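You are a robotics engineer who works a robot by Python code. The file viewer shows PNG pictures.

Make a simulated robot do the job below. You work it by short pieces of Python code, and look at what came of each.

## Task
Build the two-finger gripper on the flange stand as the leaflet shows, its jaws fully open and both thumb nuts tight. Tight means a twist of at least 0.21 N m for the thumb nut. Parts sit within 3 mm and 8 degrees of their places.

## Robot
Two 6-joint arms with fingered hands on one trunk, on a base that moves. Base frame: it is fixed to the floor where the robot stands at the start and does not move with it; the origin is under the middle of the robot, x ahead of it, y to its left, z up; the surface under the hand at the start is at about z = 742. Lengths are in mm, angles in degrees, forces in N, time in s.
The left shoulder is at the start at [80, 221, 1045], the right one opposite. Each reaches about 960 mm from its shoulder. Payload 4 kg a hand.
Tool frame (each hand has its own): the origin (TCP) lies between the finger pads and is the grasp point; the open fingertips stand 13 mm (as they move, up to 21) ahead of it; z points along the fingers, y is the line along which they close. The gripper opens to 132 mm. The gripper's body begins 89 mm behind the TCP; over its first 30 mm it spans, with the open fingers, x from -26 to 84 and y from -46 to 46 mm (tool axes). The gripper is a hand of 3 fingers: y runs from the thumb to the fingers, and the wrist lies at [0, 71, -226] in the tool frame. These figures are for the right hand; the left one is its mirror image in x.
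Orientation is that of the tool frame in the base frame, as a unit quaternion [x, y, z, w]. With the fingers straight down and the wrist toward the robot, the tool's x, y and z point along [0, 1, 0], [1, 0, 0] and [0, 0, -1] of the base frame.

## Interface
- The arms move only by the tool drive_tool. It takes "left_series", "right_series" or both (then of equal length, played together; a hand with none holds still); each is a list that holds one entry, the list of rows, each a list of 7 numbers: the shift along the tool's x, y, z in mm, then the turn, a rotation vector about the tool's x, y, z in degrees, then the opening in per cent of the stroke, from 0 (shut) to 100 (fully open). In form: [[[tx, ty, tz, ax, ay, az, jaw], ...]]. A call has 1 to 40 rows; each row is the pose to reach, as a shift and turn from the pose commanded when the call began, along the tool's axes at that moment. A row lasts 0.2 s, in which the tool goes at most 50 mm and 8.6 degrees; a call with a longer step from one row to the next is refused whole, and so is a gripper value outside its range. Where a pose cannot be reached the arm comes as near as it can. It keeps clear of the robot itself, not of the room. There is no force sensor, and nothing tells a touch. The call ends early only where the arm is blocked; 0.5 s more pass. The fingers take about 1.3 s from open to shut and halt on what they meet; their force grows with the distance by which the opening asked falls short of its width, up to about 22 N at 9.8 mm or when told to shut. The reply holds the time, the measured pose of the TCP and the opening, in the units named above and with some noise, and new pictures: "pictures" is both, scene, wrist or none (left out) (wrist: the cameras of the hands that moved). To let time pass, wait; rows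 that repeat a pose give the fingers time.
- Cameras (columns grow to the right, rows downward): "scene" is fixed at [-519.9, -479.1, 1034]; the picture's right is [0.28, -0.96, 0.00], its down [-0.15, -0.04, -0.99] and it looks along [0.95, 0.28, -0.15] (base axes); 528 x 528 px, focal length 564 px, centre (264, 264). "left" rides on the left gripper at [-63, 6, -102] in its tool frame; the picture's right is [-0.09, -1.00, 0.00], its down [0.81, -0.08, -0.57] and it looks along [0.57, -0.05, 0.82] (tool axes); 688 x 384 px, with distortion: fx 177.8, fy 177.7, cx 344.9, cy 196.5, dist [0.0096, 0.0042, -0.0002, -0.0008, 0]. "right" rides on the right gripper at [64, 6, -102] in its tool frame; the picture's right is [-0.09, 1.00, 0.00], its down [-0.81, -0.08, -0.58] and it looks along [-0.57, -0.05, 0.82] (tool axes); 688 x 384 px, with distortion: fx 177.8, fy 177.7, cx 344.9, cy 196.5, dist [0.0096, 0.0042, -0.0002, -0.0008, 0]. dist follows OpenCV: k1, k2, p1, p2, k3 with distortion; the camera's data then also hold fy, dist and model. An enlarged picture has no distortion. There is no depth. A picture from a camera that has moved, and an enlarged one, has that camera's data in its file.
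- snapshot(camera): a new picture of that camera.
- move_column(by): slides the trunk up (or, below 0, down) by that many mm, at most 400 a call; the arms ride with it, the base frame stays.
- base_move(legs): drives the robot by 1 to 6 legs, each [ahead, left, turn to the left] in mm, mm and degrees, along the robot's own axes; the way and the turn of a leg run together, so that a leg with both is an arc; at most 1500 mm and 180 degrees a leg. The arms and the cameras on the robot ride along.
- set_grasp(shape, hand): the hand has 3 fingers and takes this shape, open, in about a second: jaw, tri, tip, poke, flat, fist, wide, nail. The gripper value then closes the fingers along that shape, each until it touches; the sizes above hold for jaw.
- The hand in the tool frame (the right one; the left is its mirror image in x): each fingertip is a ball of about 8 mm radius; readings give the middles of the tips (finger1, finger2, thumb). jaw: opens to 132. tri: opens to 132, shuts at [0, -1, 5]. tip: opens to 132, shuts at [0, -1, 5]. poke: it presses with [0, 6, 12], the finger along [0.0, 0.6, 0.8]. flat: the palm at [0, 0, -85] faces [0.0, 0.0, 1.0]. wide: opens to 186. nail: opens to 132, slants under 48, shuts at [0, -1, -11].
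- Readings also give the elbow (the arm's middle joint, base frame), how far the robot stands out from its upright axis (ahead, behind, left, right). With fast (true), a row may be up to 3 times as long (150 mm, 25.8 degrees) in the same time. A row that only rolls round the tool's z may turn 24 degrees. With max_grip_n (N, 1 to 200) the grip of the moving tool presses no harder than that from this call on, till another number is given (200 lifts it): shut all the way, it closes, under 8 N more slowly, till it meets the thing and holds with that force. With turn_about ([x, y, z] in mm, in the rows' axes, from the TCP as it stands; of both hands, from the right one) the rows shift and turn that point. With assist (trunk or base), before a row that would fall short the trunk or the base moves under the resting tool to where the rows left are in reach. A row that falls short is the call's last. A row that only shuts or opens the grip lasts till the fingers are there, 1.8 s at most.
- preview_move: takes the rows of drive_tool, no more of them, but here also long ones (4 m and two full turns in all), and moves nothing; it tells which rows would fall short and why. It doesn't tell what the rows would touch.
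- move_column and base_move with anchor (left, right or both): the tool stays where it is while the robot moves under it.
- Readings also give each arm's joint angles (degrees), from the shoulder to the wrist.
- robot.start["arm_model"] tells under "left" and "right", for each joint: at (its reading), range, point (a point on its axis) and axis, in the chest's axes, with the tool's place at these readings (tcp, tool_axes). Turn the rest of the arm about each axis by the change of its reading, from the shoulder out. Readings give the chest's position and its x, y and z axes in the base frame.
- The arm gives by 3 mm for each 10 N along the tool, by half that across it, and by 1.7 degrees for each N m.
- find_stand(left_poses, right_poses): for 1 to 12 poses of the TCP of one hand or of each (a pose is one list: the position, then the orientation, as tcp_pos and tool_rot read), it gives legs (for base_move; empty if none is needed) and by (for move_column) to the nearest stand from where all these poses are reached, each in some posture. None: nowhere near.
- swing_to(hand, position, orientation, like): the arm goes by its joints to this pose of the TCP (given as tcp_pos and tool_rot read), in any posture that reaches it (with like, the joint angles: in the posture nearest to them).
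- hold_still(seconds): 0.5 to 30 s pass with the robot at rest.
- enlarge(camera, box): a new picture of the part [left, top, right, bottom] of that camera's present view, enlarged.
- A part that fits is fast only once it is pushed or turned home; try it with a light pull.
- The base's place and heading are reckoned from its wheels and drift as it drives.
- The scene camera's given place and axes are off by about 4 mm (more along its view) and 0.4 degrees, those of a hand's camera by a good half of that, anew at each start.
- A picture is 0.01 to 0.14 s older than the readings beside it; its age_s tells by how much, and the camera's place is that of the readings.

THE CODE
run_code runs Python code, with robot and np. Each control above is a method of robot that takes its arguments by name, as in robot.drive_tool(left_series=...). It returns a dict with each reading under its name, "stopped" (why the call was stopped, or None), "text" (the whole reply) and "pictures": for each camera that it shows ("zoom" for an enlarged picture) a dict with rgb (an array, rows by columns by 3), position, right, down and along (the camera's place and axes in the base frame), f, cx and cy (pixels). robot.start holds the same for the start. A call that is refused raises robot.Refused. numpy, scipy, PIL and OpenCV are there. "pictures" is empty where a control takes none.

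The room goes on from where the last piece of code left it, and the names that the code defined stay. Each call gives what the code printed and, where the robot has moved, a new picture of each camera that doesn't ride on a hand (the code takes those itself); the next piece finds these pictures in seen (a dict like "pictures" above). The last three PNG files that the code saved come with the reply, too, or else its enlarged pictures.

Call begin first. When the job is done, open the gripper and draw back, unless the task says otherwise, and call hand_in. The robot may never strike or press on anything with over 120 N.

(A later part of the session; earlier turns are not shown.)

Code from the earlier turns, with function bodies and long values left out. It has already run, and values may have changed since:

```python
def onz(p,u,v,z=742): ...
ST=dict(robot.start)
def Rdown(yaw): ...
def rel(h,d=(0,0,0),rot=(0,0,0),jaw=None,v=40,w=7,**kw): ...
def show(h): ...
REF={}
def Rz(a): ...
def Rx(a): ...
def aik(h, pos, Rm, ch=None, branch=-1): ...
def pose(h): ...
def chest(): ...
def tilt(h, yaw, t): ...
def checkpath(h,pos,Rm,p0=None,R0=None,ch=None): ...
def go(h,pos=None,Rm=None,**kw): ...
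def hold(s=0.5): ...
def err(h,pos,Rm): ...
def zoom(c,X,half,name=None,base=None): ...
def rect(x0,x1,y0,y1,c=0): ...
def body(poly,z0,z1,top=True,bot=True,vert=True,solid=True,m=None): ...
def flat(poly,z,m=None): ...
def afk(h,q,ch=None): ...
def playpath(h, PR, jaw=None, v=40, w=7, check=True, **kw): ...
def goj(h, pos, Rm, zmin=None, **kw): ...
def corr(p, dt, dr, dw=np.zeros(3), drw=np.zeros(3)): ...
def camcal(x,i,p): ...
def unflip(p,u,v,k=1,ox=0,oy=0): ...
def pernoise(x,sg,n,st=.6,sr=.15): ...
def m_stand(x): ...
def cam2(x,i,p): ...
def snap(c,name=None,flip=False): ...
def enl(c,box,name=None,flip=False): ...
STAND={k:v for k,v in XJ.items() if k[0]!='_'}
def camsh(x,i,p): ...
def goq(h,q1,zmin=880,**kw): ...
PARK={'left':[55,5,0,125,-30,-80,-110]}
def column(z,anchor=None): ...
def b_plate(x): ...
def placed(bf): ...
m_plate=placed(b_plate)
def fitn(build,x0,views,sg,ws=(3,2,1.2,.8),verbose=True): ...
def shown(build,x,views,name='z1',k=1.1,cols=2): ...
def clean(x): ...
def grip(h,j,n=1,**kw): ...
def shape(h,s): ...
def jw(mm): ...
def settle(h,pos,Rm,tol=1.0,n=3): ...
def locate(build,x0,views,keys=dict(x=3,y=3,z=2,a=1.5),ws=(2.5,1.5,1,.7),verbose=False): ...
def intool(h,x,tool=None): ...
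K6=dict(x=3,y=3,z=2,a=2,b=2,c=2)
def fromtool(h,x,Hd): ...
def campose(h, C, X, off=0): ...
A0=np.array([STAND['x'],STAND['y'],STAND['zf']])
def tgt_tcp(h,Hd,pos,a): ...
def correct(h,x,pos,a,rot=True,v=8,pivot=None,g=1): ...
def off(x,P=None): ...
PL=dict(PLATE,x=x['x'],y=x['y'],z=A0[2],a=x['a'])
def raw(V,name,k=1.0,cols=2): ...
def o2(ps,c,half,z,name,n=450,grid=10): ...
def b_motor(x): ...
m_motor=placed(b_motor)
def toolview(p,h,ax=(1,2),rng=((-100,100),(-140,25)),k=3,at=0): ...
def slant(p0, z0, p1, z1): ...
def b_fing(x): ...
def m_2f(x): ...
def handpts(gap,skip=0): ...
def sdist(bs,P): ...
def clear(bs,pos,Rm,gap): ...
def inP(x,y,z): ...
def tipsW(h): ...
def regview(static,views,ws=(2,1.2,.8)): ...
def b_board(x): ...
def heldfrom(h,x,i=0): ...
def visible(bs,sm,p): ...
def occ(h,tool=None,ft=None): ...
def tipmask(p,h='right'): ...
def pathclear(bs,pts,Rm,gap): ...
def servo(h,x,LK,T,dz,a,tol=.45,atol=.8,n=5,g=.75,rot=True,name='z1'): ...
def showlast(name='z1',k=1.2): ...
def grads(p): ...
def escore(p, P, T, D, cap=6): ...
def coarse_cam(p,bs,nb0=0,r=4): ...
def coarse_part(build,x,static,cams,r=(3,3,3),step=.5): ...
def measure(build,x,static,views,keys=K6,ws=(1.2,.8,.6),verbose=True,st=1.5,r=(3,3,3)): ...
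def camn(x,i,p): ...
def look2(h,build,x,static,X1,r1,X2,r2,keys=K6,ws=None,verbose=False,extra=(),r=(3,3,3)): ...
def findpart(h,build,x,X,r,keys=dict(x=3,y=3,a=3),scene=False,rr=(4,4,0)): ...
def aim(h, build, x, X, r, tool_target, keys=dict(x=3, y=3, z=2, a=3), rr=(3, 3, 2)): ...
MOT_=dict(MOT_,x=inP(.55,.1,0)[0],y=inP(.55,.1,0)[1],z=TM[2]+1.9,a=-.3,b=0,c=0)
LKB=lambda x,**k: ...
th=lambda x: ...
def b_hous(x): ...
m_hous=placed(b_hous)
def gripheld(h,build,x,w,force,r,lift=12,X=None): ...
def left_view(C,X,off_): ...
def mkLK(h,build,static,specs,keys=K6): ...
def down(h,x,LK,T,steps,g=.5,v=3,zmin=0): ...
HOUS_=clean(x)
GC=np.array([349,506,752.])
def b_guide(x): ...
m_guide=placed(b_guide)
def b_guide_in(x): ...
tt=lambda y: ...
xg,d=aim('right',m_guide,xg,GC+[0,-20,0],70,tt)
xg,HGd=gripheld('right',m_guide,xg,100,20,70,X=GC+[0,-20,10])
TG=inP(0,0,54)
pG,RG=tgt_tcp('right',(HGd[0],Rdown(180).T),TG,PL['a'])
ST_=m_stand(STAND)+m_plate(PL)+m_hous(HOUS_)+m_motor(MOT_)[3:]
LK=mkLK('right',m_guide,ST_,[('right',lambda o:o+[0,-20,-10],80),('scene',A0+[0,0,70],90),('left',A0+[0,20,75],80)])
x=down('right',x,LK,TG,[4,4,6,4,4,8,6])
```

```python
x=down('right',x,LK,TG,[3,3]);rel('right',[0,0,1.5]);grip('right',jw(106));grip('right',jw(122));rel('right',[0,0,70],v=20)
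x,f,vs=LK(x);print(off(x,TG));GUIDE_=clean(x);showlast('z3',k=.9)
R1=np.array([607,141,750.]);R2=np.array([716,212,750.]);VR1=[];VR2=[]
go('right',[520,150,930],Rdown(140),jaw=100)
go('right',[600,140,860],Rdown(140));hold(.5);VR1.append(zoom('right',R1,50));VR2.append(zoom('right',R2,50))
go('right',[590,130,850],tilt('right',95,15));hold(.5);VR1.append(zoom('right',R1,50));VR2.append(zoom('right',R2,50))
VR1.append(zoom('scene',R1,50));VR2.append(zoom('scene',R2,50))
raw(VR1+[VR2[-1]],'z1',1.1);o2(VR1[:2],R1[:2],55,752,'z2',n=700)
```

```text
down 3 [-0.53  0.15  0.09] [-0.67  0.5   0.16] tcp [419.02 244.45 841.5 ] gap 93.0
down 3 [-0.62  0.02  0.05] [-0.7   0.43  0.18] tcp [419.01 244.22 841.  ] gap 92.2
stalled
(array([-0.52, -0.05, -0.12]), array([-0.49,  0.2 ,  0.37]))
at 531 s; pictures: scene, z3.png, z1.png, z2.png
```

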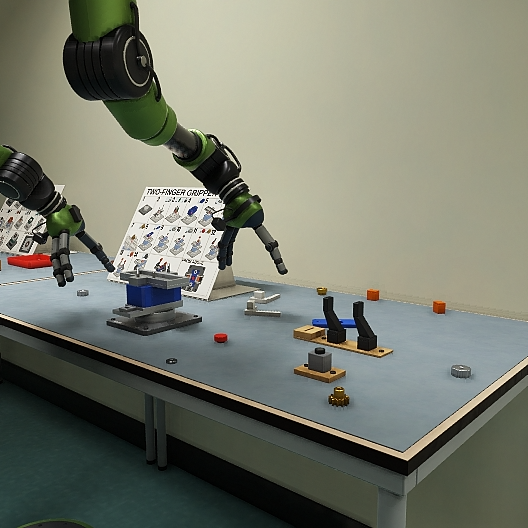

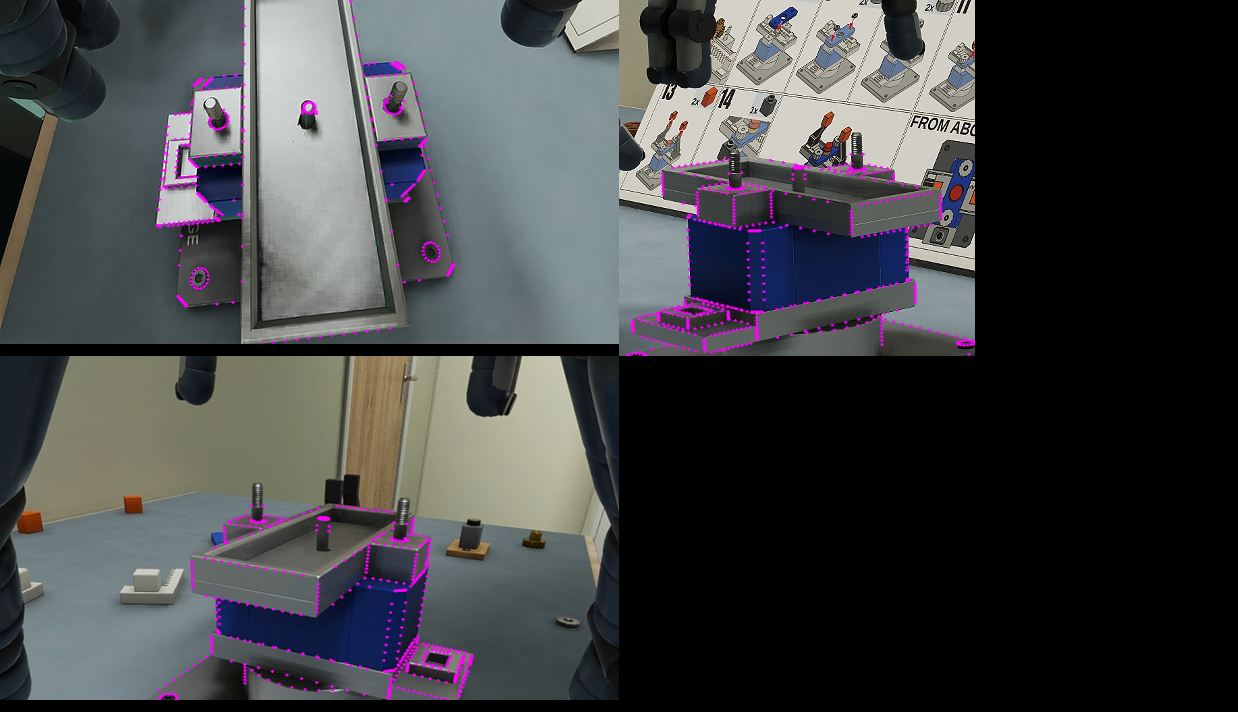

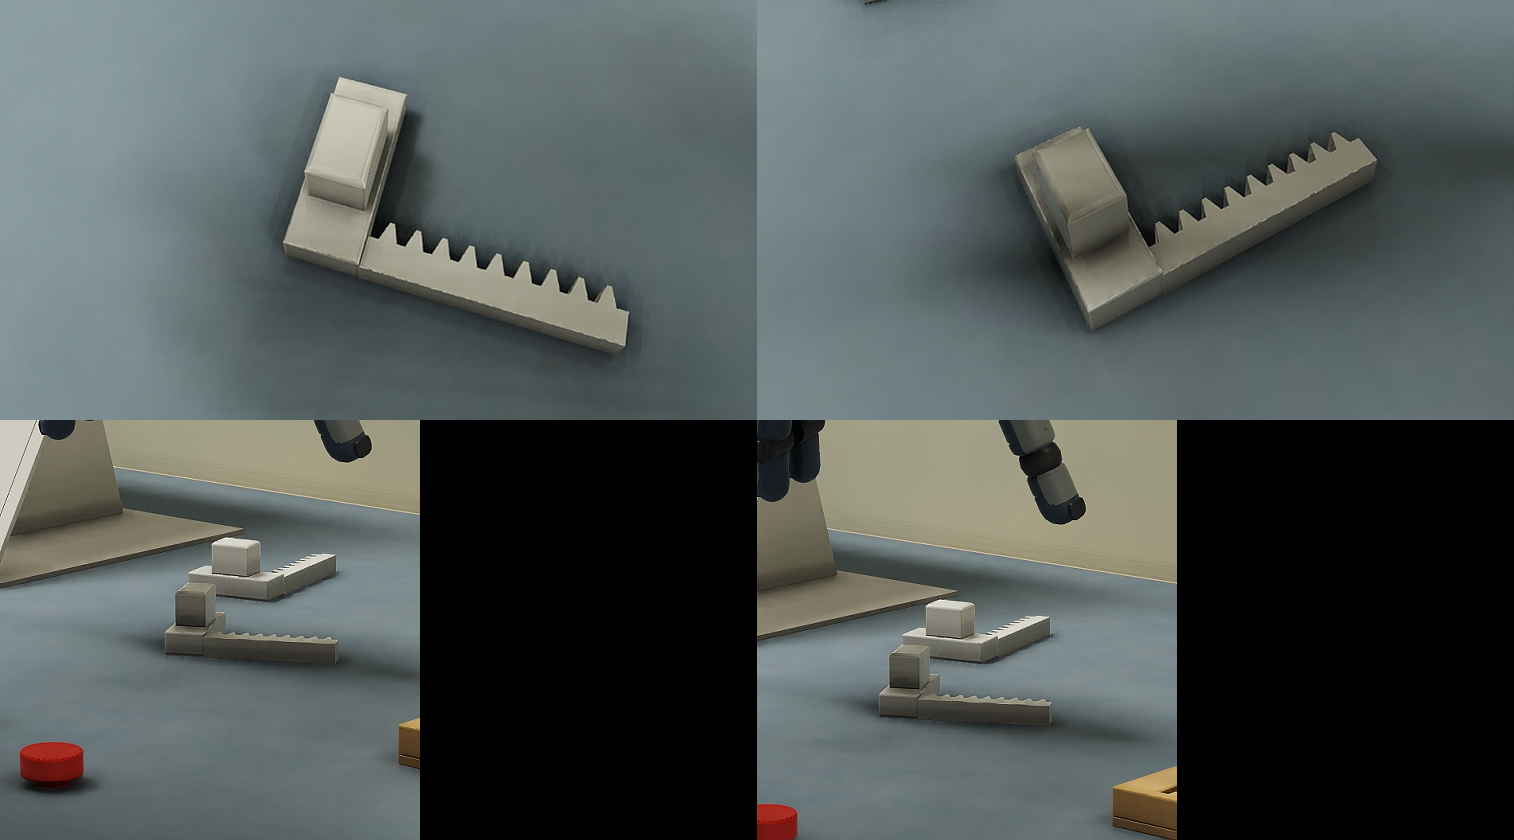

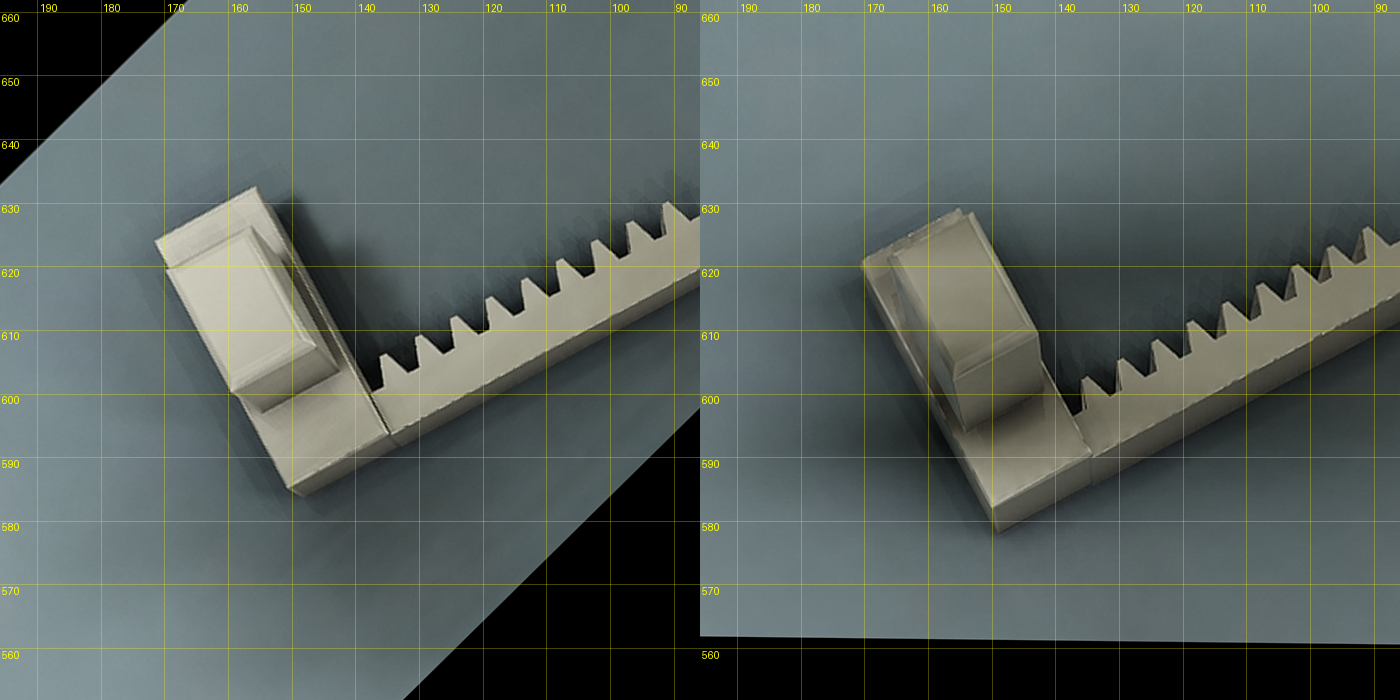

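```python
def b_rack(x,teeth=True):
    b=[body(rect(-x['fl'],x['fl'],-x['fw'],x['fw']),0,x['fh'],m=7),body(rect(-x['pl'],x['pl'],-x['pw'],x['pw']),x['fh'],x['ph'],m=5),
       body(rect(-x['fl'],-x['root'],-x['bl'],-x['fw']),0,x['bh'],m=12)]
    if teeth:
        for i in range(9):
            y=-x['t0']-i*np.pi*2;P=np.array([[-x['root'],y-2.3],[-x['tip'],y-.7],[-x['tip'],y+.7],[-x['root'],y+2.3]])
            b.append(body(P,0,x['bh'],bot=False,vert=False,m=2))
    return b
m_rack=placed(b_rack)
x=dict(x=607.5,y=153,z=741.5,a=27.6,fl=22,fw=9,fh=10,pl=10,pw=7,ph=26,root=14.5,tip=10,bl=69,bh=9.5,t0=13.5)
x=coarse_part(m_rack,x,[],VR1[:2],(3,3,3))
XR=fitn(m_rack,x,VR1,dict(x=2,y=2,z=1.5,a=1,fl=.5,fw=.5,fh=1,pl=.5,pw=.5,ph=2,root=.5,tip=.5,bl=2,bh=1,t0=1),ws=(2.5,1.5,1,.6));shown(m_rack,XR,VR1,'z1',1.2);RACK=clean(XR)
o2(VR2[:2],R2[:2]+[20,0],60,751,'z2',n=600)
```

```text
fit {'x': (607.84, 0.53), 'y': (153.04, 0.45), 'z': (740.79, 0.77), 'a': (27.77, 0.19), 'fl': (22.19, 0.2), 'fw': (8.77, 0.1), 'fh': (10.61, 0.29), 'pl': (9.83, 0.19), 'pw': (6.98, 0.11), 'ph': (26.03, 0.36), 'root': (14.23, 0.29), 'tip': (10.32, 0.27), 'bl': (69.57, 0.24), 'bh': (9.12, 0.22), 't0': (14.14, 0.19)} n [225, 231, 272] med [0.16, 0.14, 0.11]
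at 531 s; pictures: z1.png, z2.png
```

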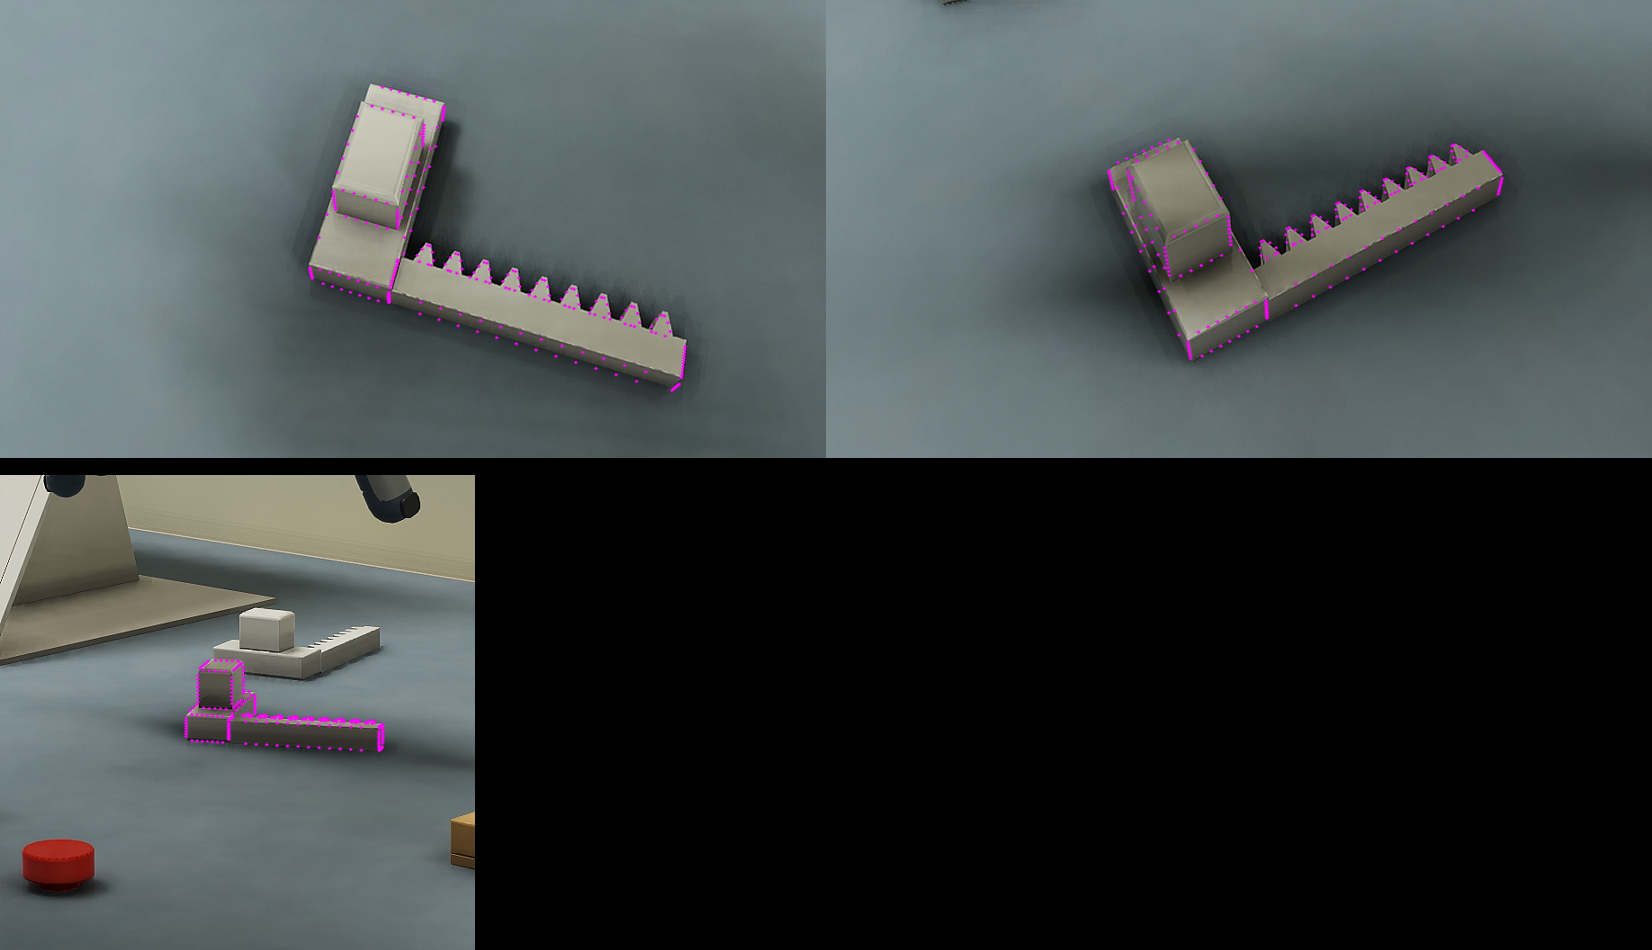

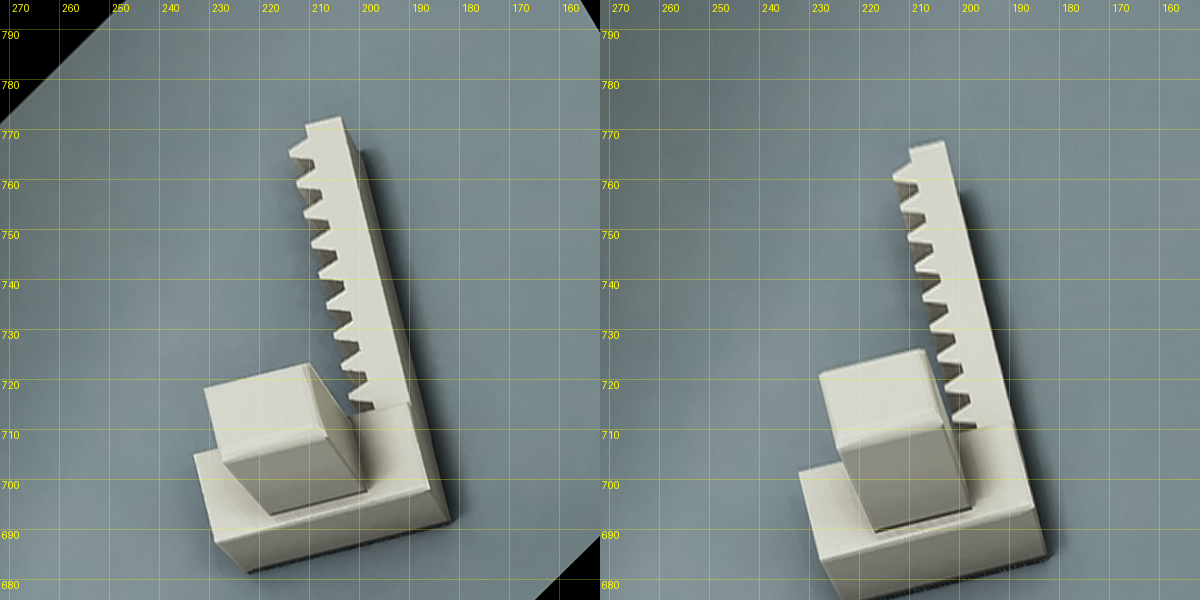

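```python
def pick(h,build,x,tt,Rg,gap0,w,force,r,hover=28,X=None,lift=12,keys=dict(x=3,y=3,z=2,a=3),dry=False,top=75):
    X=np.array([x['x'],x['y'],x['z']+10]) if X is None else X
    go(h,tt(x)+[0,0,top],Rg(x),jaw=jw(gap0));go(h,tt(x)+[0,0,hover],Rg(x),v=15)
    y,d=aim(h,build,x,X,r,tt,keys,(4,4,2));e,rr=err(h,tt(y),Rg(y));print(d,rr)
    rel(h,d+[0,0,5],rr*.8,v=6)
    y,d=aim(h,build,y,X,r,tt,keys);print(d);rel(h,d*[.7,.7,1],v=3)
    for i in range(2):
        y,d=aim(h,build,y,X,r,tt,keys);print(d)
        if np.linalg.norm(d)<1.1: break
        rel(h,d*.75,v=3)
    if dry: return y,None
    return gripheld(h,build,y,w,force,r,lift=lift,X=X+[0,0,lift])
ttR=lambda y: np.array([y['x'],y['y'],y['z']+25.5])
xr,HR=pick('right',m_rack,RACK,ttR,lambda y:Rdown(y['a']+90),28,14,12,45);print(HR[0]);showlast()
```

```text
fit {'x': (608.44, 0.22), 'y': (152.52, 0.1), 'z': (741.56, 0.4), 'a': (28.13, 0.21)} n [231] med [0.14]
[  1.1    0.94 -25.74] [0.   0.51 0.38]
fit {'x': (608.74, 0.22), 'y': (153.15, 0.1), 'z': (742.49, 0.36), 'a': (28.1, 0.22)} n [210] med [0.12]
[ 1.46 -1.48 -4.31]
fit {'x': (608.86, 0.25), 'y': (152.64, 0.1), 'z': (742.39, 0.36), 'a': (28.19, 0.22)} n [206] med [0.14]
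[-0.53  0.02 -1.41]
fit {'x': (607.4, 0.25), 'y': (153.2, 0.1), 'z': (741.52, 0.36), 'a': (28.21, 0.23)} n [205] med [0.13]
[0.55 0.3  0.32]
gap 16.0 [[12.3, 13.9, 4.0], [-11.7, 14.5, 4.7], [0.2, -11.4, 1.7]]
fit {'x': (609.5, 0.53), 'y': (152.24, 0.19), 'z': (752.68, 0.94), 'a': (29.2, 0.44), 'b': (0.76, 0.92), 'c': (-1.39, 0.89)} n [171] med [0.15]
[-0.96 -1.21 26.11]
at 540 s; pictures: scene, z1.png
```

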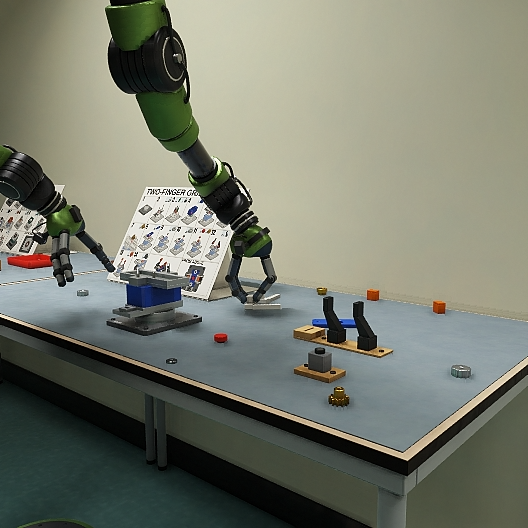

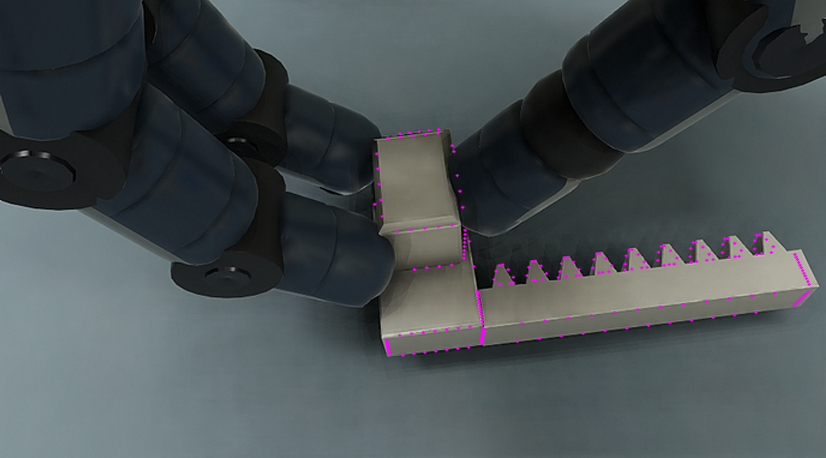

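```python
def inG(x,y,z): return np.array([GUIDE_['x'],GUIDE_['y'],A0[2]+54])+Rz(GUIDE_['a'])@np.array([x,y,z],float)
GUIDE_.update(x=A0[0]-.35,y=A0[1]-.3,a=-.45,b=0,c=0,z=A0[2]+54)
left_view([340,550,915],inG(0,50,20),-18)
go('right',[600,150,920],v=20)
TR=inG(0,61.6,5.2)
pR,RR=tgt_tcp('right',HR,TR,GUIDE_['a']);go('right',pR+[0,0,70],RR,v=25);print(settle('right',pR+[0,0,40],RR))
def b_guide_st(x):
    w,l,iw,il,h=x['w'],x['l'],x['iw'],x['il'],x['h']
    b=b_guide(x);b[0]=dict(b[0],solid=False,bot=False,vert=False)
    b+=[body(rect(-w,w,-l,l),0,x['hf'],top=False),flat(rect(-iw,iw,-il,il),x['hf'],m=8)]
    for P in (rect(-w,-iw,-l,l),rect(iw,w,-l,l),rect(-w,w,-l,-il),rect(-w,w,il,l)): b.append(body(P,0,h-.3,top=False,bot=False,vert=False))
    return b
m_guide_st=placed(b_guide_st)
ST_=m_stand(STAND)+m_plate(PL)+m_hous(HOUS_)+m_motor(MOT_)[3:]+m_guide_st(GUIDE_)
LK=mkLK('right',m_rack,ST_,[('right',lambda o:o+[-5,-25,0],55),('scene',inG(0,25,15),75),('left',inG(0,35,15),60)],keys=dict(x=3,y=3,z=3,a=3,b=3,c=4))
x=fromtool('right',xr,HR);x['c']-=2
x,f,vs=LK(x,verbose=True);print(off(x,TR));showlast(k=1.1)
```

```text
Traceback (most recent call last):
  File "code99", line 4, in <module>
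    left_view([340,550,915],inG(0,50,20),-18)
    ~~~~~~~~~^^^^^^^^^^^^^^^^^^^^^^^^^^^^^^^^
  File "code86", line 7, in left_view
    go('left',pL,RL,v=25);show('left')
    ~~^^^^^^^^^^^^^^^^^^^
  File "code16", line 12, in go
    if m<0.5 or j>40: raise Exception(f'path bad {m} {j} {q}')
                      ^^^^^^^^^^^^^^^^^^^^^^^^^^^^^^^^^^^^^^^^
Exception: path bad -3.7 6.0 [   1.59  -36.58    0.     97.55   22.45  -17.57 -175.71]
at 540 s; pictures: none, as the robot has not moved
```

```python
def armpts(h,pos,Rm,gap):
    H=handpts(gap);P=np.c_[H[:,:3]@Rm.T+pos,H[:,3]];q,m,el=aik(h,pos,Rm);w=pos+Rm@np.array([0,71,-226]);hb=pos+Rm@np.array([0,0,-125])
    c,C=chest();sh=c+C@REF[h]['sh']
    E=[np.r_[hb+(w-hb)*s,50] for s in np.linspace(0,1,4)]+[np.r_[w+(el-w)*s,52+20*(s>.8)] for s in np.linspace(0,1,8)]+[np.r_[el+(sh-el)*s,60] for s in np.linspace(0,1,6)]
    return np.vstack([P[::2],E])
def armgap(A,B): return float((np.linalg.norm(A[:,None,:3]-B[None,:,:3],axis=2)-A[:,None,3]-B[None,:,3]).min())
def find_left(X,rposes,dist=(190,300),hd=(-100,-40),dep=(8,30),want=40,n=400,seed=0):
    rs=np.random.RandomState(seed);RA=[armpts('right',*p) for p in rposes];out=[]
    for i in range(n):
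        D,a,e=[rs.uniform(*r) for r in(dist,hd,dep)];o=rs.uniform(-25,5)
        C=np.array(X)-D*np.array([np.cos(np.radians(a))*np.cos(np.radians(e)),np.sin(np.radians(a))*np.cos(np.radians(e)),-np.sin(np.radians(e))])
        p,Rm=campose('left',C,X,o);q,m,el=aik('left',p,Rm)
        if m<10 or abs(q[5])<15 or p[2]<815 or (q[1]<-20 and q[0]>-8): continue
        A=armpts('left',p,Rm,132);g=min(armgap(A,B) for B in RA);g2=(sdist(ST_,A[:,:3])-A[:,3]).min()
        if min(g,g2)<want or A[:,0].max()>600: continue
        out.append((D+abs(o)*.5,C,o,round(g),round(g2),round(a),round(e)))
    out.sort(key=lambda t:t[0]);return out
TR=inG(0,61.6,5.2)
pR,RR=tgt_tcp('right',HR,TR,GUIDE_['a'])
o=find_left(inG(0,40,20),[(pR,RR,30),(pR+[0,0,70],RR,30)],dep=(15,40))
for t in o[:6]: print(t,checkpath('left',*campose('left',t[1],inG(0,40,20),t[2]))[:2])
```

```text
(220.33998818578695, array([279.95, 441.85, 904.14]), 3.769481655904208, 41, 74, -49, 16) (np.float64(25.4), np.float64(3.7))
(221.17944508495322, array([295.82, 449.13, 900.9 ]), -15.315113873557374, 40, 69, -54, 15) (np.float64(30.7), np.float64(2.1))
(222.63228249653164, array([269.48, 427.42, 926.64]), -0.15560160349915364, 41, 75, -44, 22) (np.float64(26.3), np.float64(3.7))
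(227.8107983078688, array([281.05, 448.19, 912.52]), -5.980550409778505, 48, 76, -50, 18) (np.float64(30.3), np.float64(2.8))
(228.93726703828824, array([260.59, 426.06, 925.19]), 3.479564672470442, 40, 79, -42, 21) (np.float64(19.3), np.float64(4.4))
(229.68056565703927, array([258.73, 421.36, 915.  ]), -15.08211097722369, 44, 71, -41, 18) (np.float64(29.2), np.float64(3.7))
at 540 s; pictures: none, as the robot has not moved
```

```python
left_view([278,448,915],inG(0,40,20),-8)
go('right',[600,150,920],v=20)
go('right',pR+[0,0,70],RR,v=25);print(settle('right',pR+[0,0,35],RR))
def b_guide_st(x):
    w,l,iw,il,h=x['w'],x['l'],x['iw'],x['il'],x['h']
    b=b_guide(x);b[0]=dict(b[0],solid=False,bot=False,vert=False)
    b+=[body(rect(-w,w,-l,l),0,x['hf'],top=False),flat(rect(-iw,iw,-il,il),x['hf'],m=8)]
    for P in (rect(-w,-iw,-l,l),rect(iw,w,-l,l),rect(-w,w,-l,-il),rect(-w,w,il,l)): b.append(body(P,0,h-.3,top=False,bot=False,vert=False))
    return b
m_guide_st=placed(b_guide_st)
ST_=m_stand(STAND)+m_plate(PL)+m_hous(HOUS_)+m_motor(MOT_)[3:]+m_guide_st(GUIDE_)
KR=dict(x=3,y=3,z=3,a=3,b=3,c=4)
LK=mkLK('right',m_rack,ST_,[('right',lambda o:o+[-5,-25,0],55),('scene',inG(0,25,15),75),('left',inG(0,35,15),60)],keys=KR)
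x=fromtool('right',xr,HR);x['c']-=2
x,f,vs=LK(x,verbose=True);print(off(x,TR));showlast(k=1.1)
```

```text
left [351.99 372.86 857.6 ] yaw -139.8 z [0.31, -0.366, -0.877] gap 131.9 q [-73.5 -33.5   0.   97.  -52.7 -68.1 -33. ] t 541.4
Traceback (most recent call last):
  File "code101", line 4, in <module>
    go('right',pR+[0,0,70],RR,v=25);print(settle('right',pR+[0,0,35],RR))
    ~~^^^^^^^^^^^^^^^^^^^^^^^^^^^^^
  File "code16", line 12, in go
    if m<0.5 or j>40: raise Exception(f'path bad {m} {j} {q}')
                      ^^^^^^^^^^^^^^^^^^^^^^^^^^^^^^^^^^^^^^^^
Exception: path bad -3.6 2.7 [ -52.9    -1.97    0.     90.41  -24.71 -118.64  -41.04]
at 544 s; pictures: scene
```

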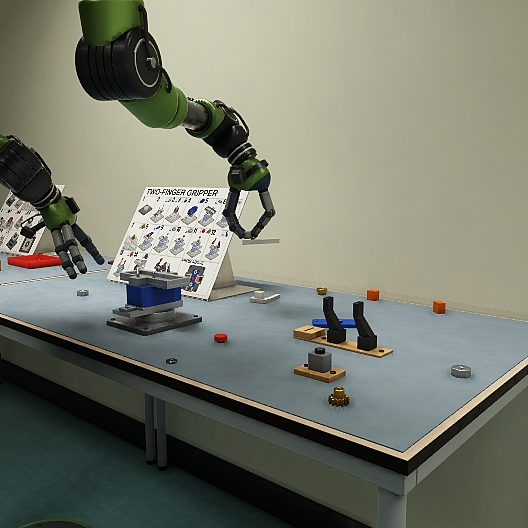

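```python
c,C=chest()
for zc in (c[2],1586):
  for roll in (0,3,-3):
    print(zc,roll,[round(aik('right',pR+[0,0,dz],Rx(roll)@RR,(np.r_[c[:2],zc],C))[1],1) for dz in (0,15,25,40)],[round(aik('right',pR+[0,0,dz],Rz(20)@Rx(roll)@RR,(np.r_[c[:2],zc],C))[1],1) for dz in (25,40,60)])
print(ST['trunk travel left (down, up)'])
```

```text
1576.1 0 [np.float64(7.6), np.float64(5.1), np.float64(3.5), np.float64(1.1)] [np.float64(11.3), np.float64(9.0), np.float64(6.1)]
1576.1 3 [np.float64(9.8), np.float64(7.3), np.float64(5.6), np.float64(3.2)] [np.float64(13.2), np.float64(11.0), np.float64(8.0)]
1576.1 -3 [np.float64(5.7), np.float64(3.1), np.float64(1.5), np.float64(-0.9)] [np.float64(9.3), np.float64(7.1), np.float64(4.3)]
1586 0 [np.float64(9.4), np.float64(6.8), np.float64(5.1), np.float64(2.6)] [np.float64(12.7), np.float64(10.5), np.float64(7.5)]
1586 3 [np.float64(11.5), np.float64(8.9), np.float64(7.2), np.float64(4.8)] [np.float64(14.7), np.float64(12.5), np.float64(9.5)]
1586 -3 [np.float64(7.4), np.float64(4.8), np.float64(3.1), np.float64(0.6)] [np.float64(10.8), np.float64(8.6), np.float64(5.7)]
[-828.0, 12.0]
at 544 s; pictures: none, as the robot has not moved
```

```python
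column(1585)
go('right',pR+[60,-20,70],Rz(25)@RR,v=25);go('right',pR+[0,0,45],Rz(20)@RR,v=15);go('right',pR+[0,0,26],RR,v=8);print(settle('right',pR+[0,0,26],RR))
def b_guide_st(x):
    w,l,iw,il,h=x['w'],x['l'],x['iw'],x['il'],x['h']
    b=b_guide(x);b[0]=dict(b[0],solid=False,bot=False,vert=False)
    b+=[body(rect(-w,w,-l,l),0,x['hf'],top=False),flat(rect(-iw,iw,-il,il),x['hf'],m=8)]
    for P in (rect(-w,-iw,-l,l),rect(iw,w,-l,l),rect(-w,w,-l,-il),rect(-w,w,il,l)): b.append(body(P,0,h-.3,top=False,bot=False,vert=False))
    return b
m_guide_st=placed(b_guide_st)
ST_=m_stand(STAND)+m_plate(PL)+m_hous(HOUS_)+m_motor(MOT_)[3:]+m_guide_st(GUIDE_)
KR=dict(x=3,y=3,z=3,a=3,b=3,c=4)
LK=mkLK('right',m_rack,ST_,[('right',lambda o:o+[-5,-25,0],55),('scene',inG(0,25,15),75),('left',inG(0,35,15),60)],keys=KR)
x=fromtool('right',xr,HR);x['c']-=2
x,f,vs=LK(x,verbose=True);print(off(x,TR));showlast(k=1.1)
```

```text
(array([-0.69, -1.33, -0.23]), array([-0.02, -0.21, -0.11]))
fit {'x': (417.01, 0.18), 'y': (306.58, 0.16), 'z': (856.33, 0.18), 'a': (-1.19, 0.18), 'b': (-1.3, 0.49), 'c': (-1.14, 0.15)} n [403, 776, 530] med [0.14, 0.19, 0.16]
  cam shifts [array([ 0.3 , -0.13, -0.85]), array([ 0.38,  0.47, -0.28]), array([-0.45,  0.55, -0.53])]
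(array([-0.83,  1.89, 26.59]), array([-1.19, -1.3 , -1.14]))
at 551 s; pictures: scene, z1.png
```

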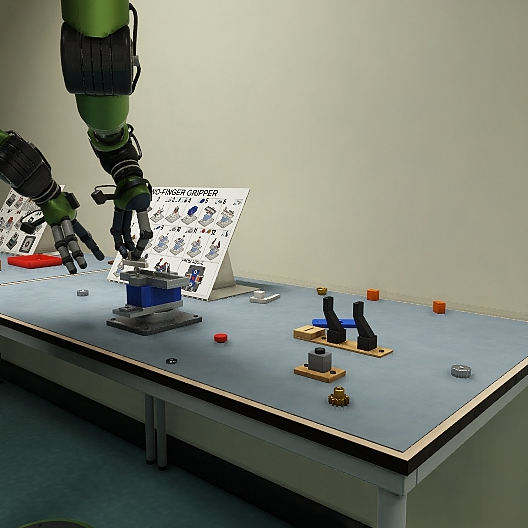

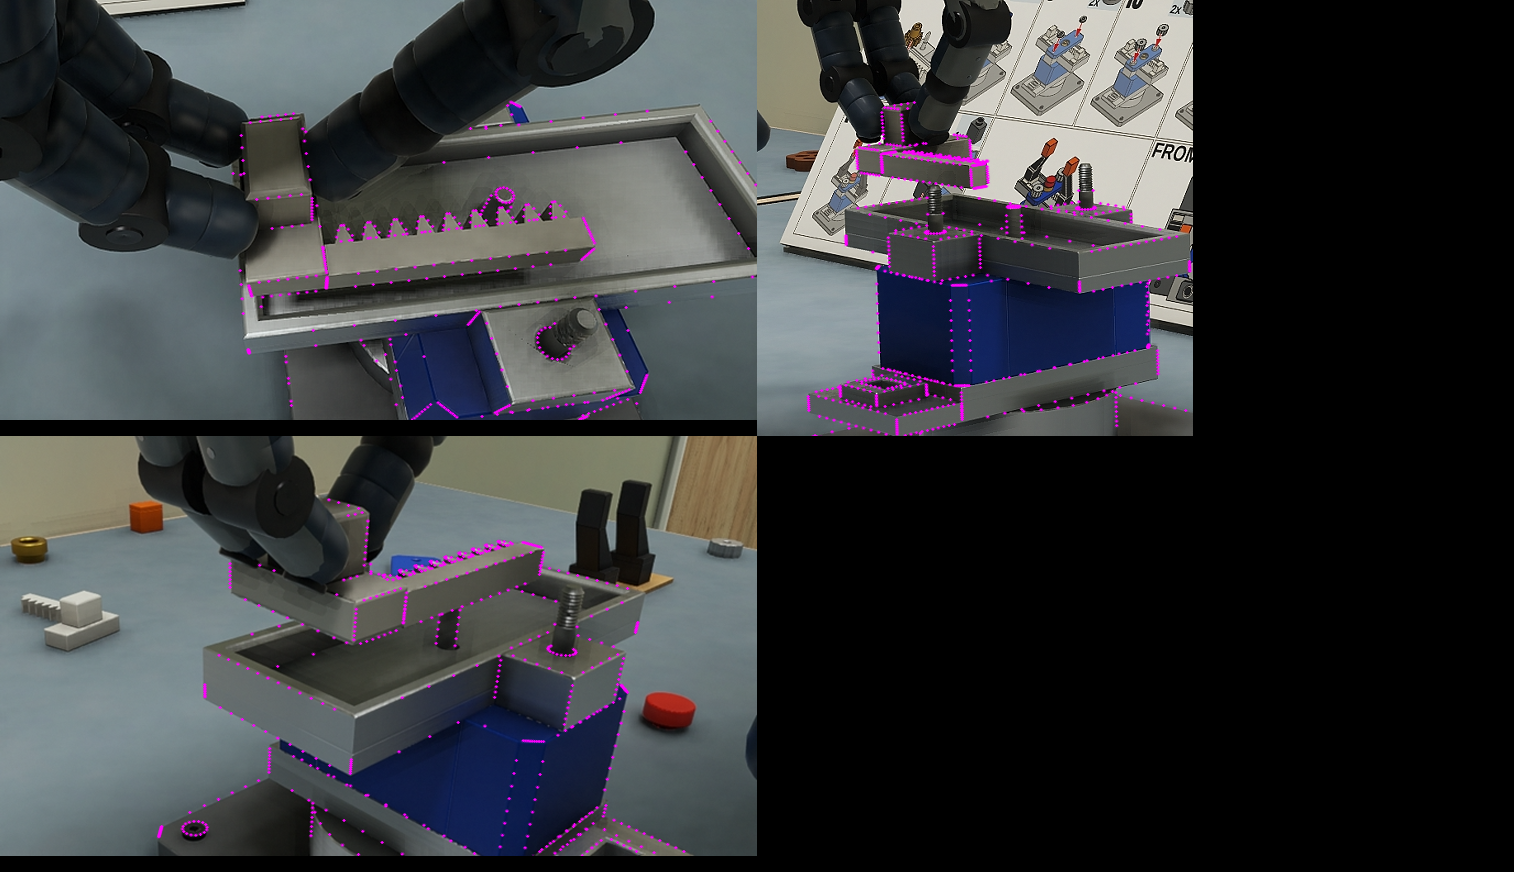

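```python
TR0=inG(0.15,60.3,5.2)
x=servo('right',x,LK,TR0,13.5,GUIDE_['a'],tol=.55,atol=.7,n=4)
x=down('right',x,LK,TR0,[4,4,4,2.5]);showlast(k=1.0)
```

```text
servo [-1.3   0.52 13.34] [-0.61 -0.9  -0.52]
servo [-0.31  1.37 13.65] [-0.14  0.4   0.01]
servo [-0.46 -0.2  13.18] [-0.12  0.4   0.09]
down 4 [-0.16  0.27  9.61] [0.08 0.61 0.13] tcp [418.54 302.12 864.3 ] gap 15.0
down 4 [0.31 0.4  5.86] [-0.3  -0.03 -0.03] tcp [419.45 301.54 861.5 ] gap 15.0
down 4 [-0.51 -0.31  1.59] [-0.08  0.01  0.12] tcp [416.93 301.07 857.1 ] gap 15.0
down 2.5 [-0.13 -0.65  1.21] [ 0.19 -0.65 -0.11] tcp [418.09 299.94 855.  ] gap 14.9
stalled
at 556 s; pictures: scene, z1.png
```

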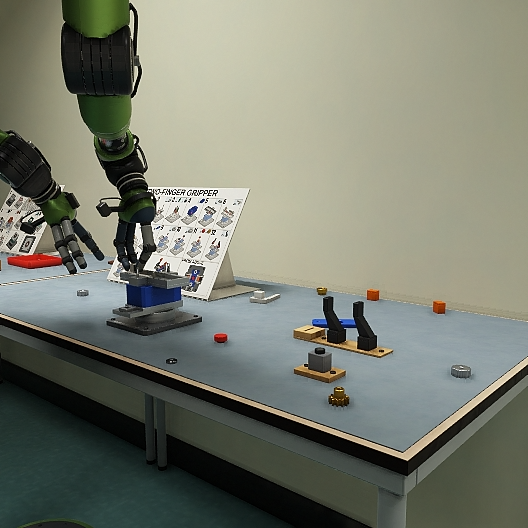

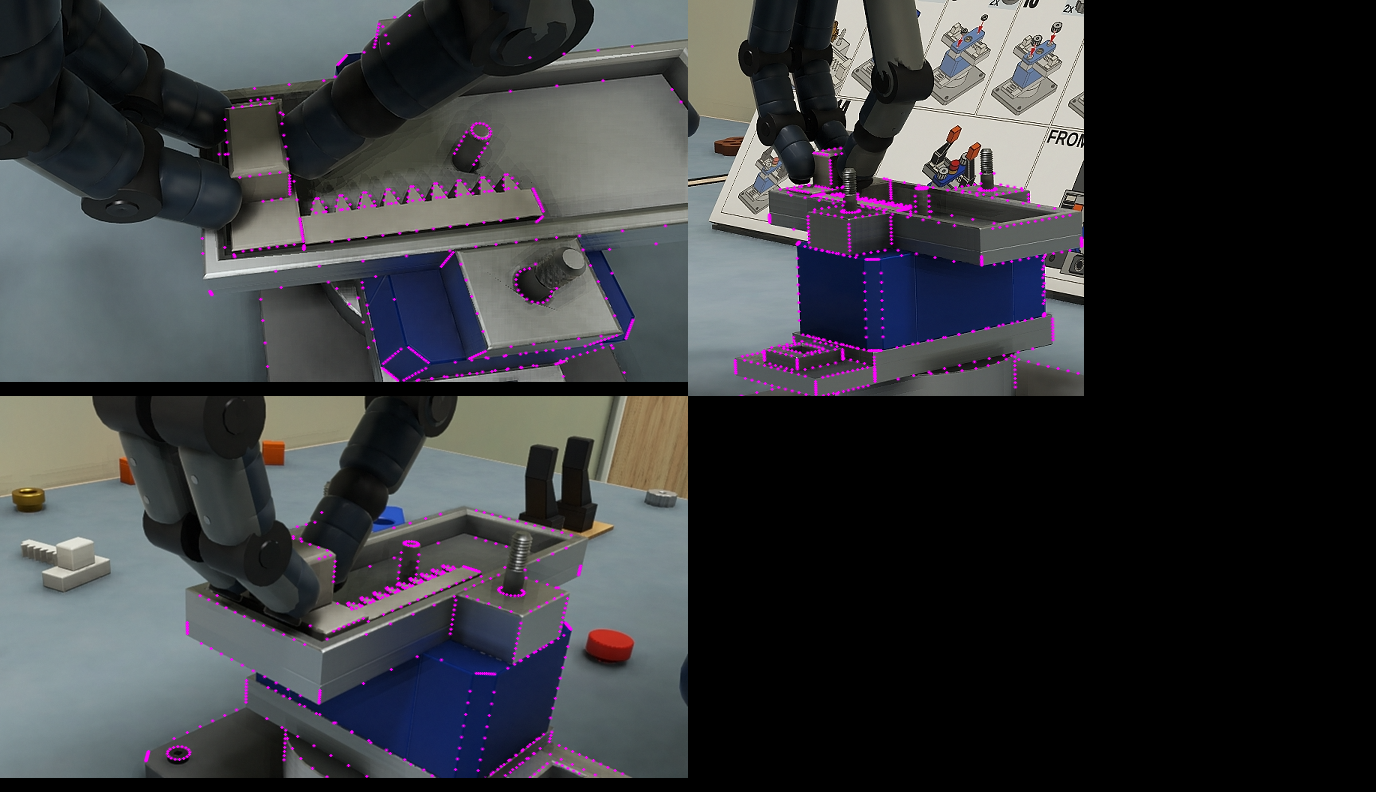

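```python
rel('right',[0,0,1.2],v=2);rel('right',[0,3.3,0],v=1.5)
x,f,vs=LK(dict(x,y=x['y']+2.3));print(off(x,TR))
grip('right',jw(26),2);rel('right',[0,0,28],v=8)
x,f,vs=LK(x);print(off(x,TR));showlast(k=1.0);RK1=clean(x)
```

```text
(array([0.22, 0.08, 0.4 ]), array([-0.16, -0.28, -1.26]))
(array([0.37, 0.15, 1.31]), array([-0.21, -0.62,  0.08]))
at 560 s; pictures: scene, z1.png
```

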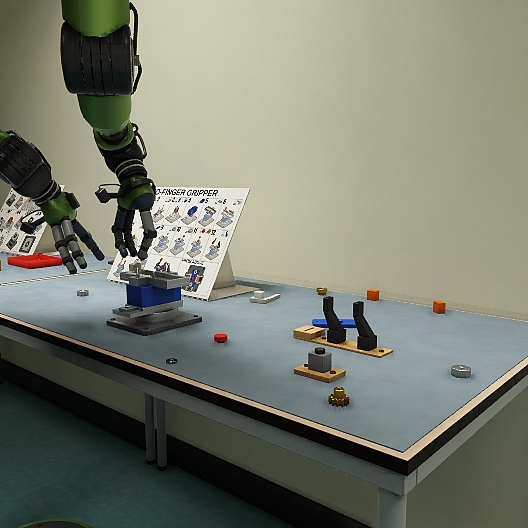

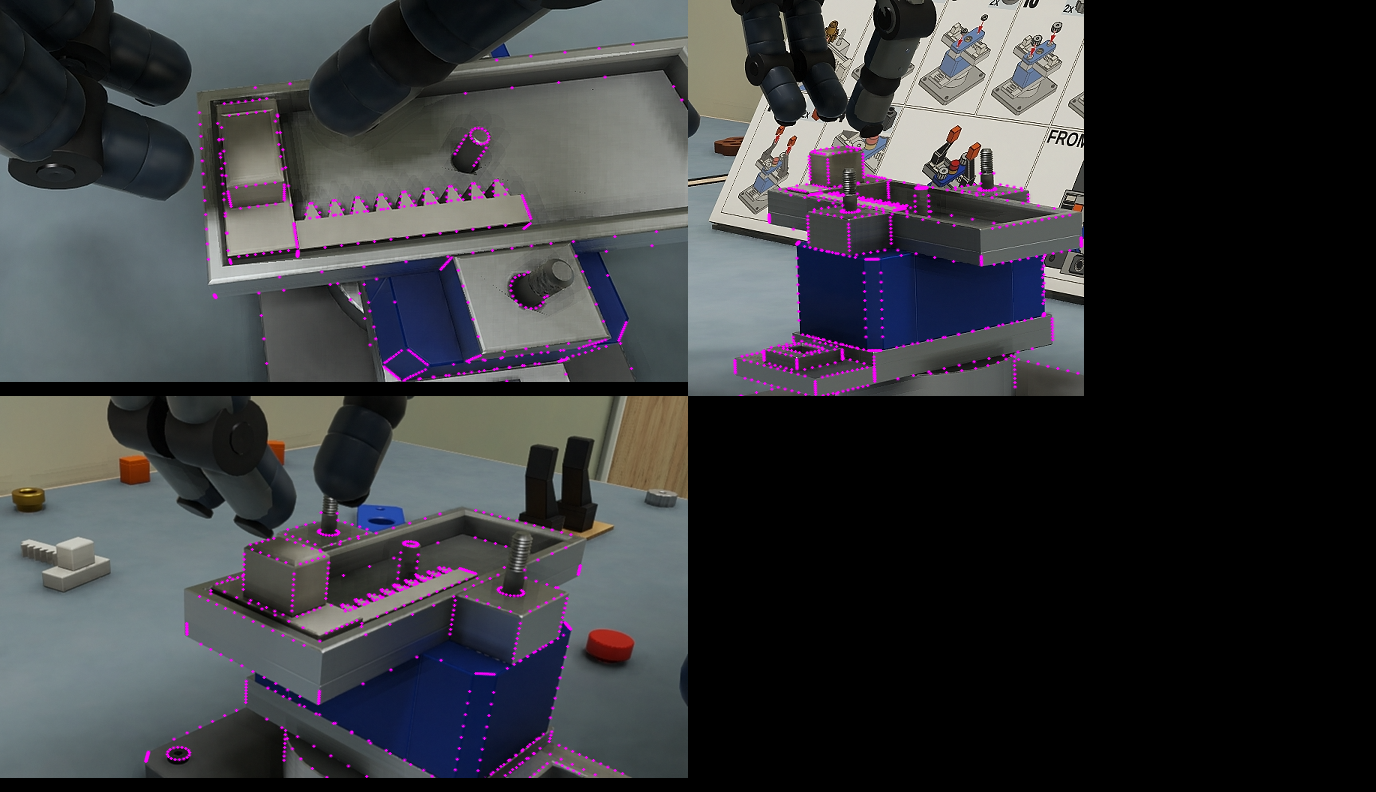

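```python
RACK2=dict(RACK,x=700,y=209.5,a=104,z=741.5,b=0,c=0)
S0=snap('scene');b=snap('right')
c,C=chest()
for zc in (1480,1450):
  for t in (-12,-8,0,8,12):
    print(zc,t,[aik('right',ttR(RACK2)+[0,0,dz],tilt('right',194,t),(np.r_[c[:2],zc],C))[0] for dz in (0,70)])
print(onz(S0,208,301),[onz(S0,251,188,z) for z in (1000,1020,1030)])
```

```text
1480 -12 [array([ -20.44,   16.1 ,    0.  ,   55.58,  -24.56,  -34.39, -161.81]), array([ -20.44,   12.03,    0.  ,   73.51,  -18.63,  -47.3 , -169.6 ])]
1480 -8 [array([ -18.49,   15.54,    0.  ,   56.89,  -16.92,  -33.62, -167.18]), array([ -18.49,   11.68,    0.  ,   74.45,  -12.75,  -46.86, -172.6 ])]
1480 0 [array([ -14.52,   15.04,    0.  ,   58.01,   -1.1 ,  -32.85, -178.36]), array([ -14.51,   11.34,    0.  ,   75.26,   -0.82,  -46.41, -178.73])]
1480 8 [array([-10.53,  15.34,   0.  ,  57.18,  14.88, -33.21, 170.3 ]), array([-10.53,  11.5 ,   0.  ,  74.68,  11.18, -46.53, 175.08])]
1480 12 [array([ -8.57,  15.79,   0.  ,  56.02,  22.71, -33.81, 164.75]), array([ -8.57,  11.77,   0.  ,  73.85,  17.14, -46.82, 172.  ])]
1450 -12 [array([ -20.44,   13.85,    0.  ,   64.14,  -21.32,  -40.21, -165.87]), array([ -20.44,   11.32,    0.  ,   79.5 ,  -17.25,  -52.33, -171.73])]
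1450 -8 [array([ -18.49,   13.4 ,    0.  ,   65.24,  -14.64,  -39.6 , -170.02]), array([ -18.49,   11.02,    0.  ,   80.35,  -11.8 ,  -52.  , -174.08])]
1450 0 [array([ -14.51,   12.99,    0.  ,   66.19,   -0.95,  -38.98, -178.55]), array([ -14.51,   10.73,    0.  ,   81.1 ,   -0.76,  -51.64, -178.82])]
1450 8 [array([-10.53,  13.21,   0.  ,  65.5 ,  12.85, -39.23, 172.81]), array([-10.52,  10.85,   0.  ,  80.57,  10.33, -51.69, 176.38])]
1450 12 [array([ -8.57,  13.57,   0.  ,  64.53,  19.66, -39.67, 168.54]), array([ -8.56,  11.07,   0.  ,  79.83,  15.85, -51.88, 173.97])]
[627.2  307.33 742.  ] [array([1081.53,  577.03, 1000.  ]), array([ 269.2 , -154.43, 1020.  ]), array([-136.96, -520.15, 1030.  ])]
at 560 s; pictures: none, as the robot has not moved
```

```python
go('right',pR+[40,-30,60],Rz(20)@RR,v=15);go('right',[560,170,930],tilt('right',104,8))
go('left',pose('left')[0]+[10,30,50],v=20)
column(1470,'both');show('left');show('right');print(chest()[0])
ttR2=lambda y: np.array([y['x'],y['y'],y['z']+20.8])-tilt('right',y['a'],8)[:,2]*4.7
go('right',[670,200,860],tilt('right',104,8),jaw=jw(34),v=20)
z=zoom('scene',[720,260,950],150);raw([z],'z1',1.4)
```

```text
NOTE right hand out of reach, approached as far as the arm can: row 1
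left [363.02 402.48 919.3 ] yaw -139.8 z [0.308, -0.366, -0.878] gap 131.9 q [-60.8 -42.4   0.  115.3 -50.8 -64.5 -49.1] t 567.7
right [561.29 166.96 928.2 ] yaw 104.1 z [0.142, 0.035, -0.989] gap 25.2 q [-25.5  -5.1   0.   96.8 -40.7 -92.4 -76.6] t 567.7
[ 116.72  296.72 1556.  ]
at 570 s; pictures: scene, z1.png
```

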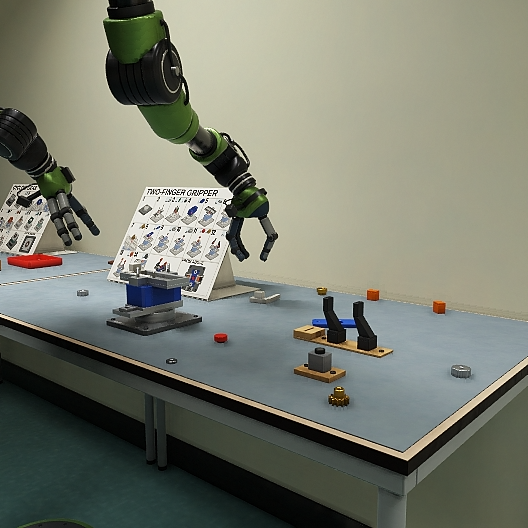

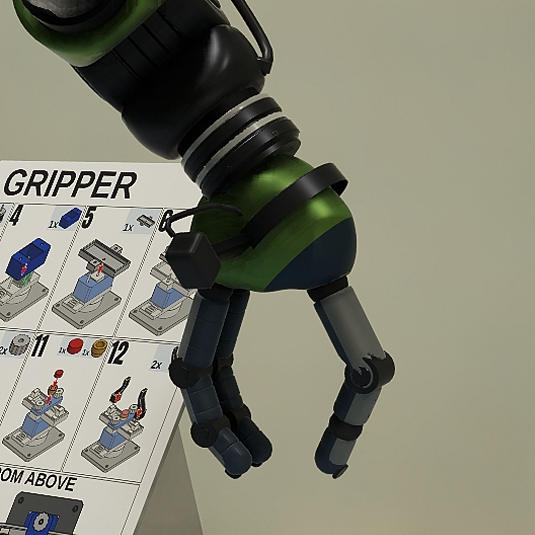

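```python
go('right',[640,180,940]);go('left',pose('left')[0]+[20,0,20]);column(1480);show('left');show('right')
xr,HR=pick('right',m_rack,RACK2,ttR2,lambda y:tilt('right',y['a'],8),34,20,12,50,top=60,dry=True);showlast()
```

```text
left [384.62 405.39 859.  ] yaw -139.8 z [0.31, -0.366, -0.877] gap 131.9 q [-49.5 -41.9   0.  118.1 -48.7 -58.3 -60. ] t 573.6
right [641.02 180.31 862.2 ] yaw 104.2 z [0.138, 0.035, -0.99] gap 32.5 q [-22.3   7.2   0.   84.5 -40.7 -90.6 -79.2] t 573.6
fit {'x': (700.37, 0.36), 'y': (207.51, 0.14), 'z': (741.9, 0.48), 'a': (103.66, 0.25)} n [179] med [0.14]
[ -3.04  -2.9  -24.64] [-0.21 -0.5  -0.44]
fit {'x': (701.25, 0.52), 'y': (208.58, 0.18), 'z': (740.88, 0.55), 'a': (103.85, 0.28)} n [162] med [0.15]
[ 2.36  2.28 -5.66]
fit {'x': (700.49, 0.51), 'y': (207.61, 0.16), 'z': (740.55, 0.52), 'a': (103.92, 0.28)} n [162] med [0.13]
[-0.61 -0.13 -1.09]
fit {'x': (700.98, 0.54), 'y': (208.25, 0.16), 'z': (740.54, 0.53), 'a': (103.94, 0.28)} n [165] med [0.14]
[3.15 0.56 0.09]
at 579 s; pictures: scene, z1.png
```

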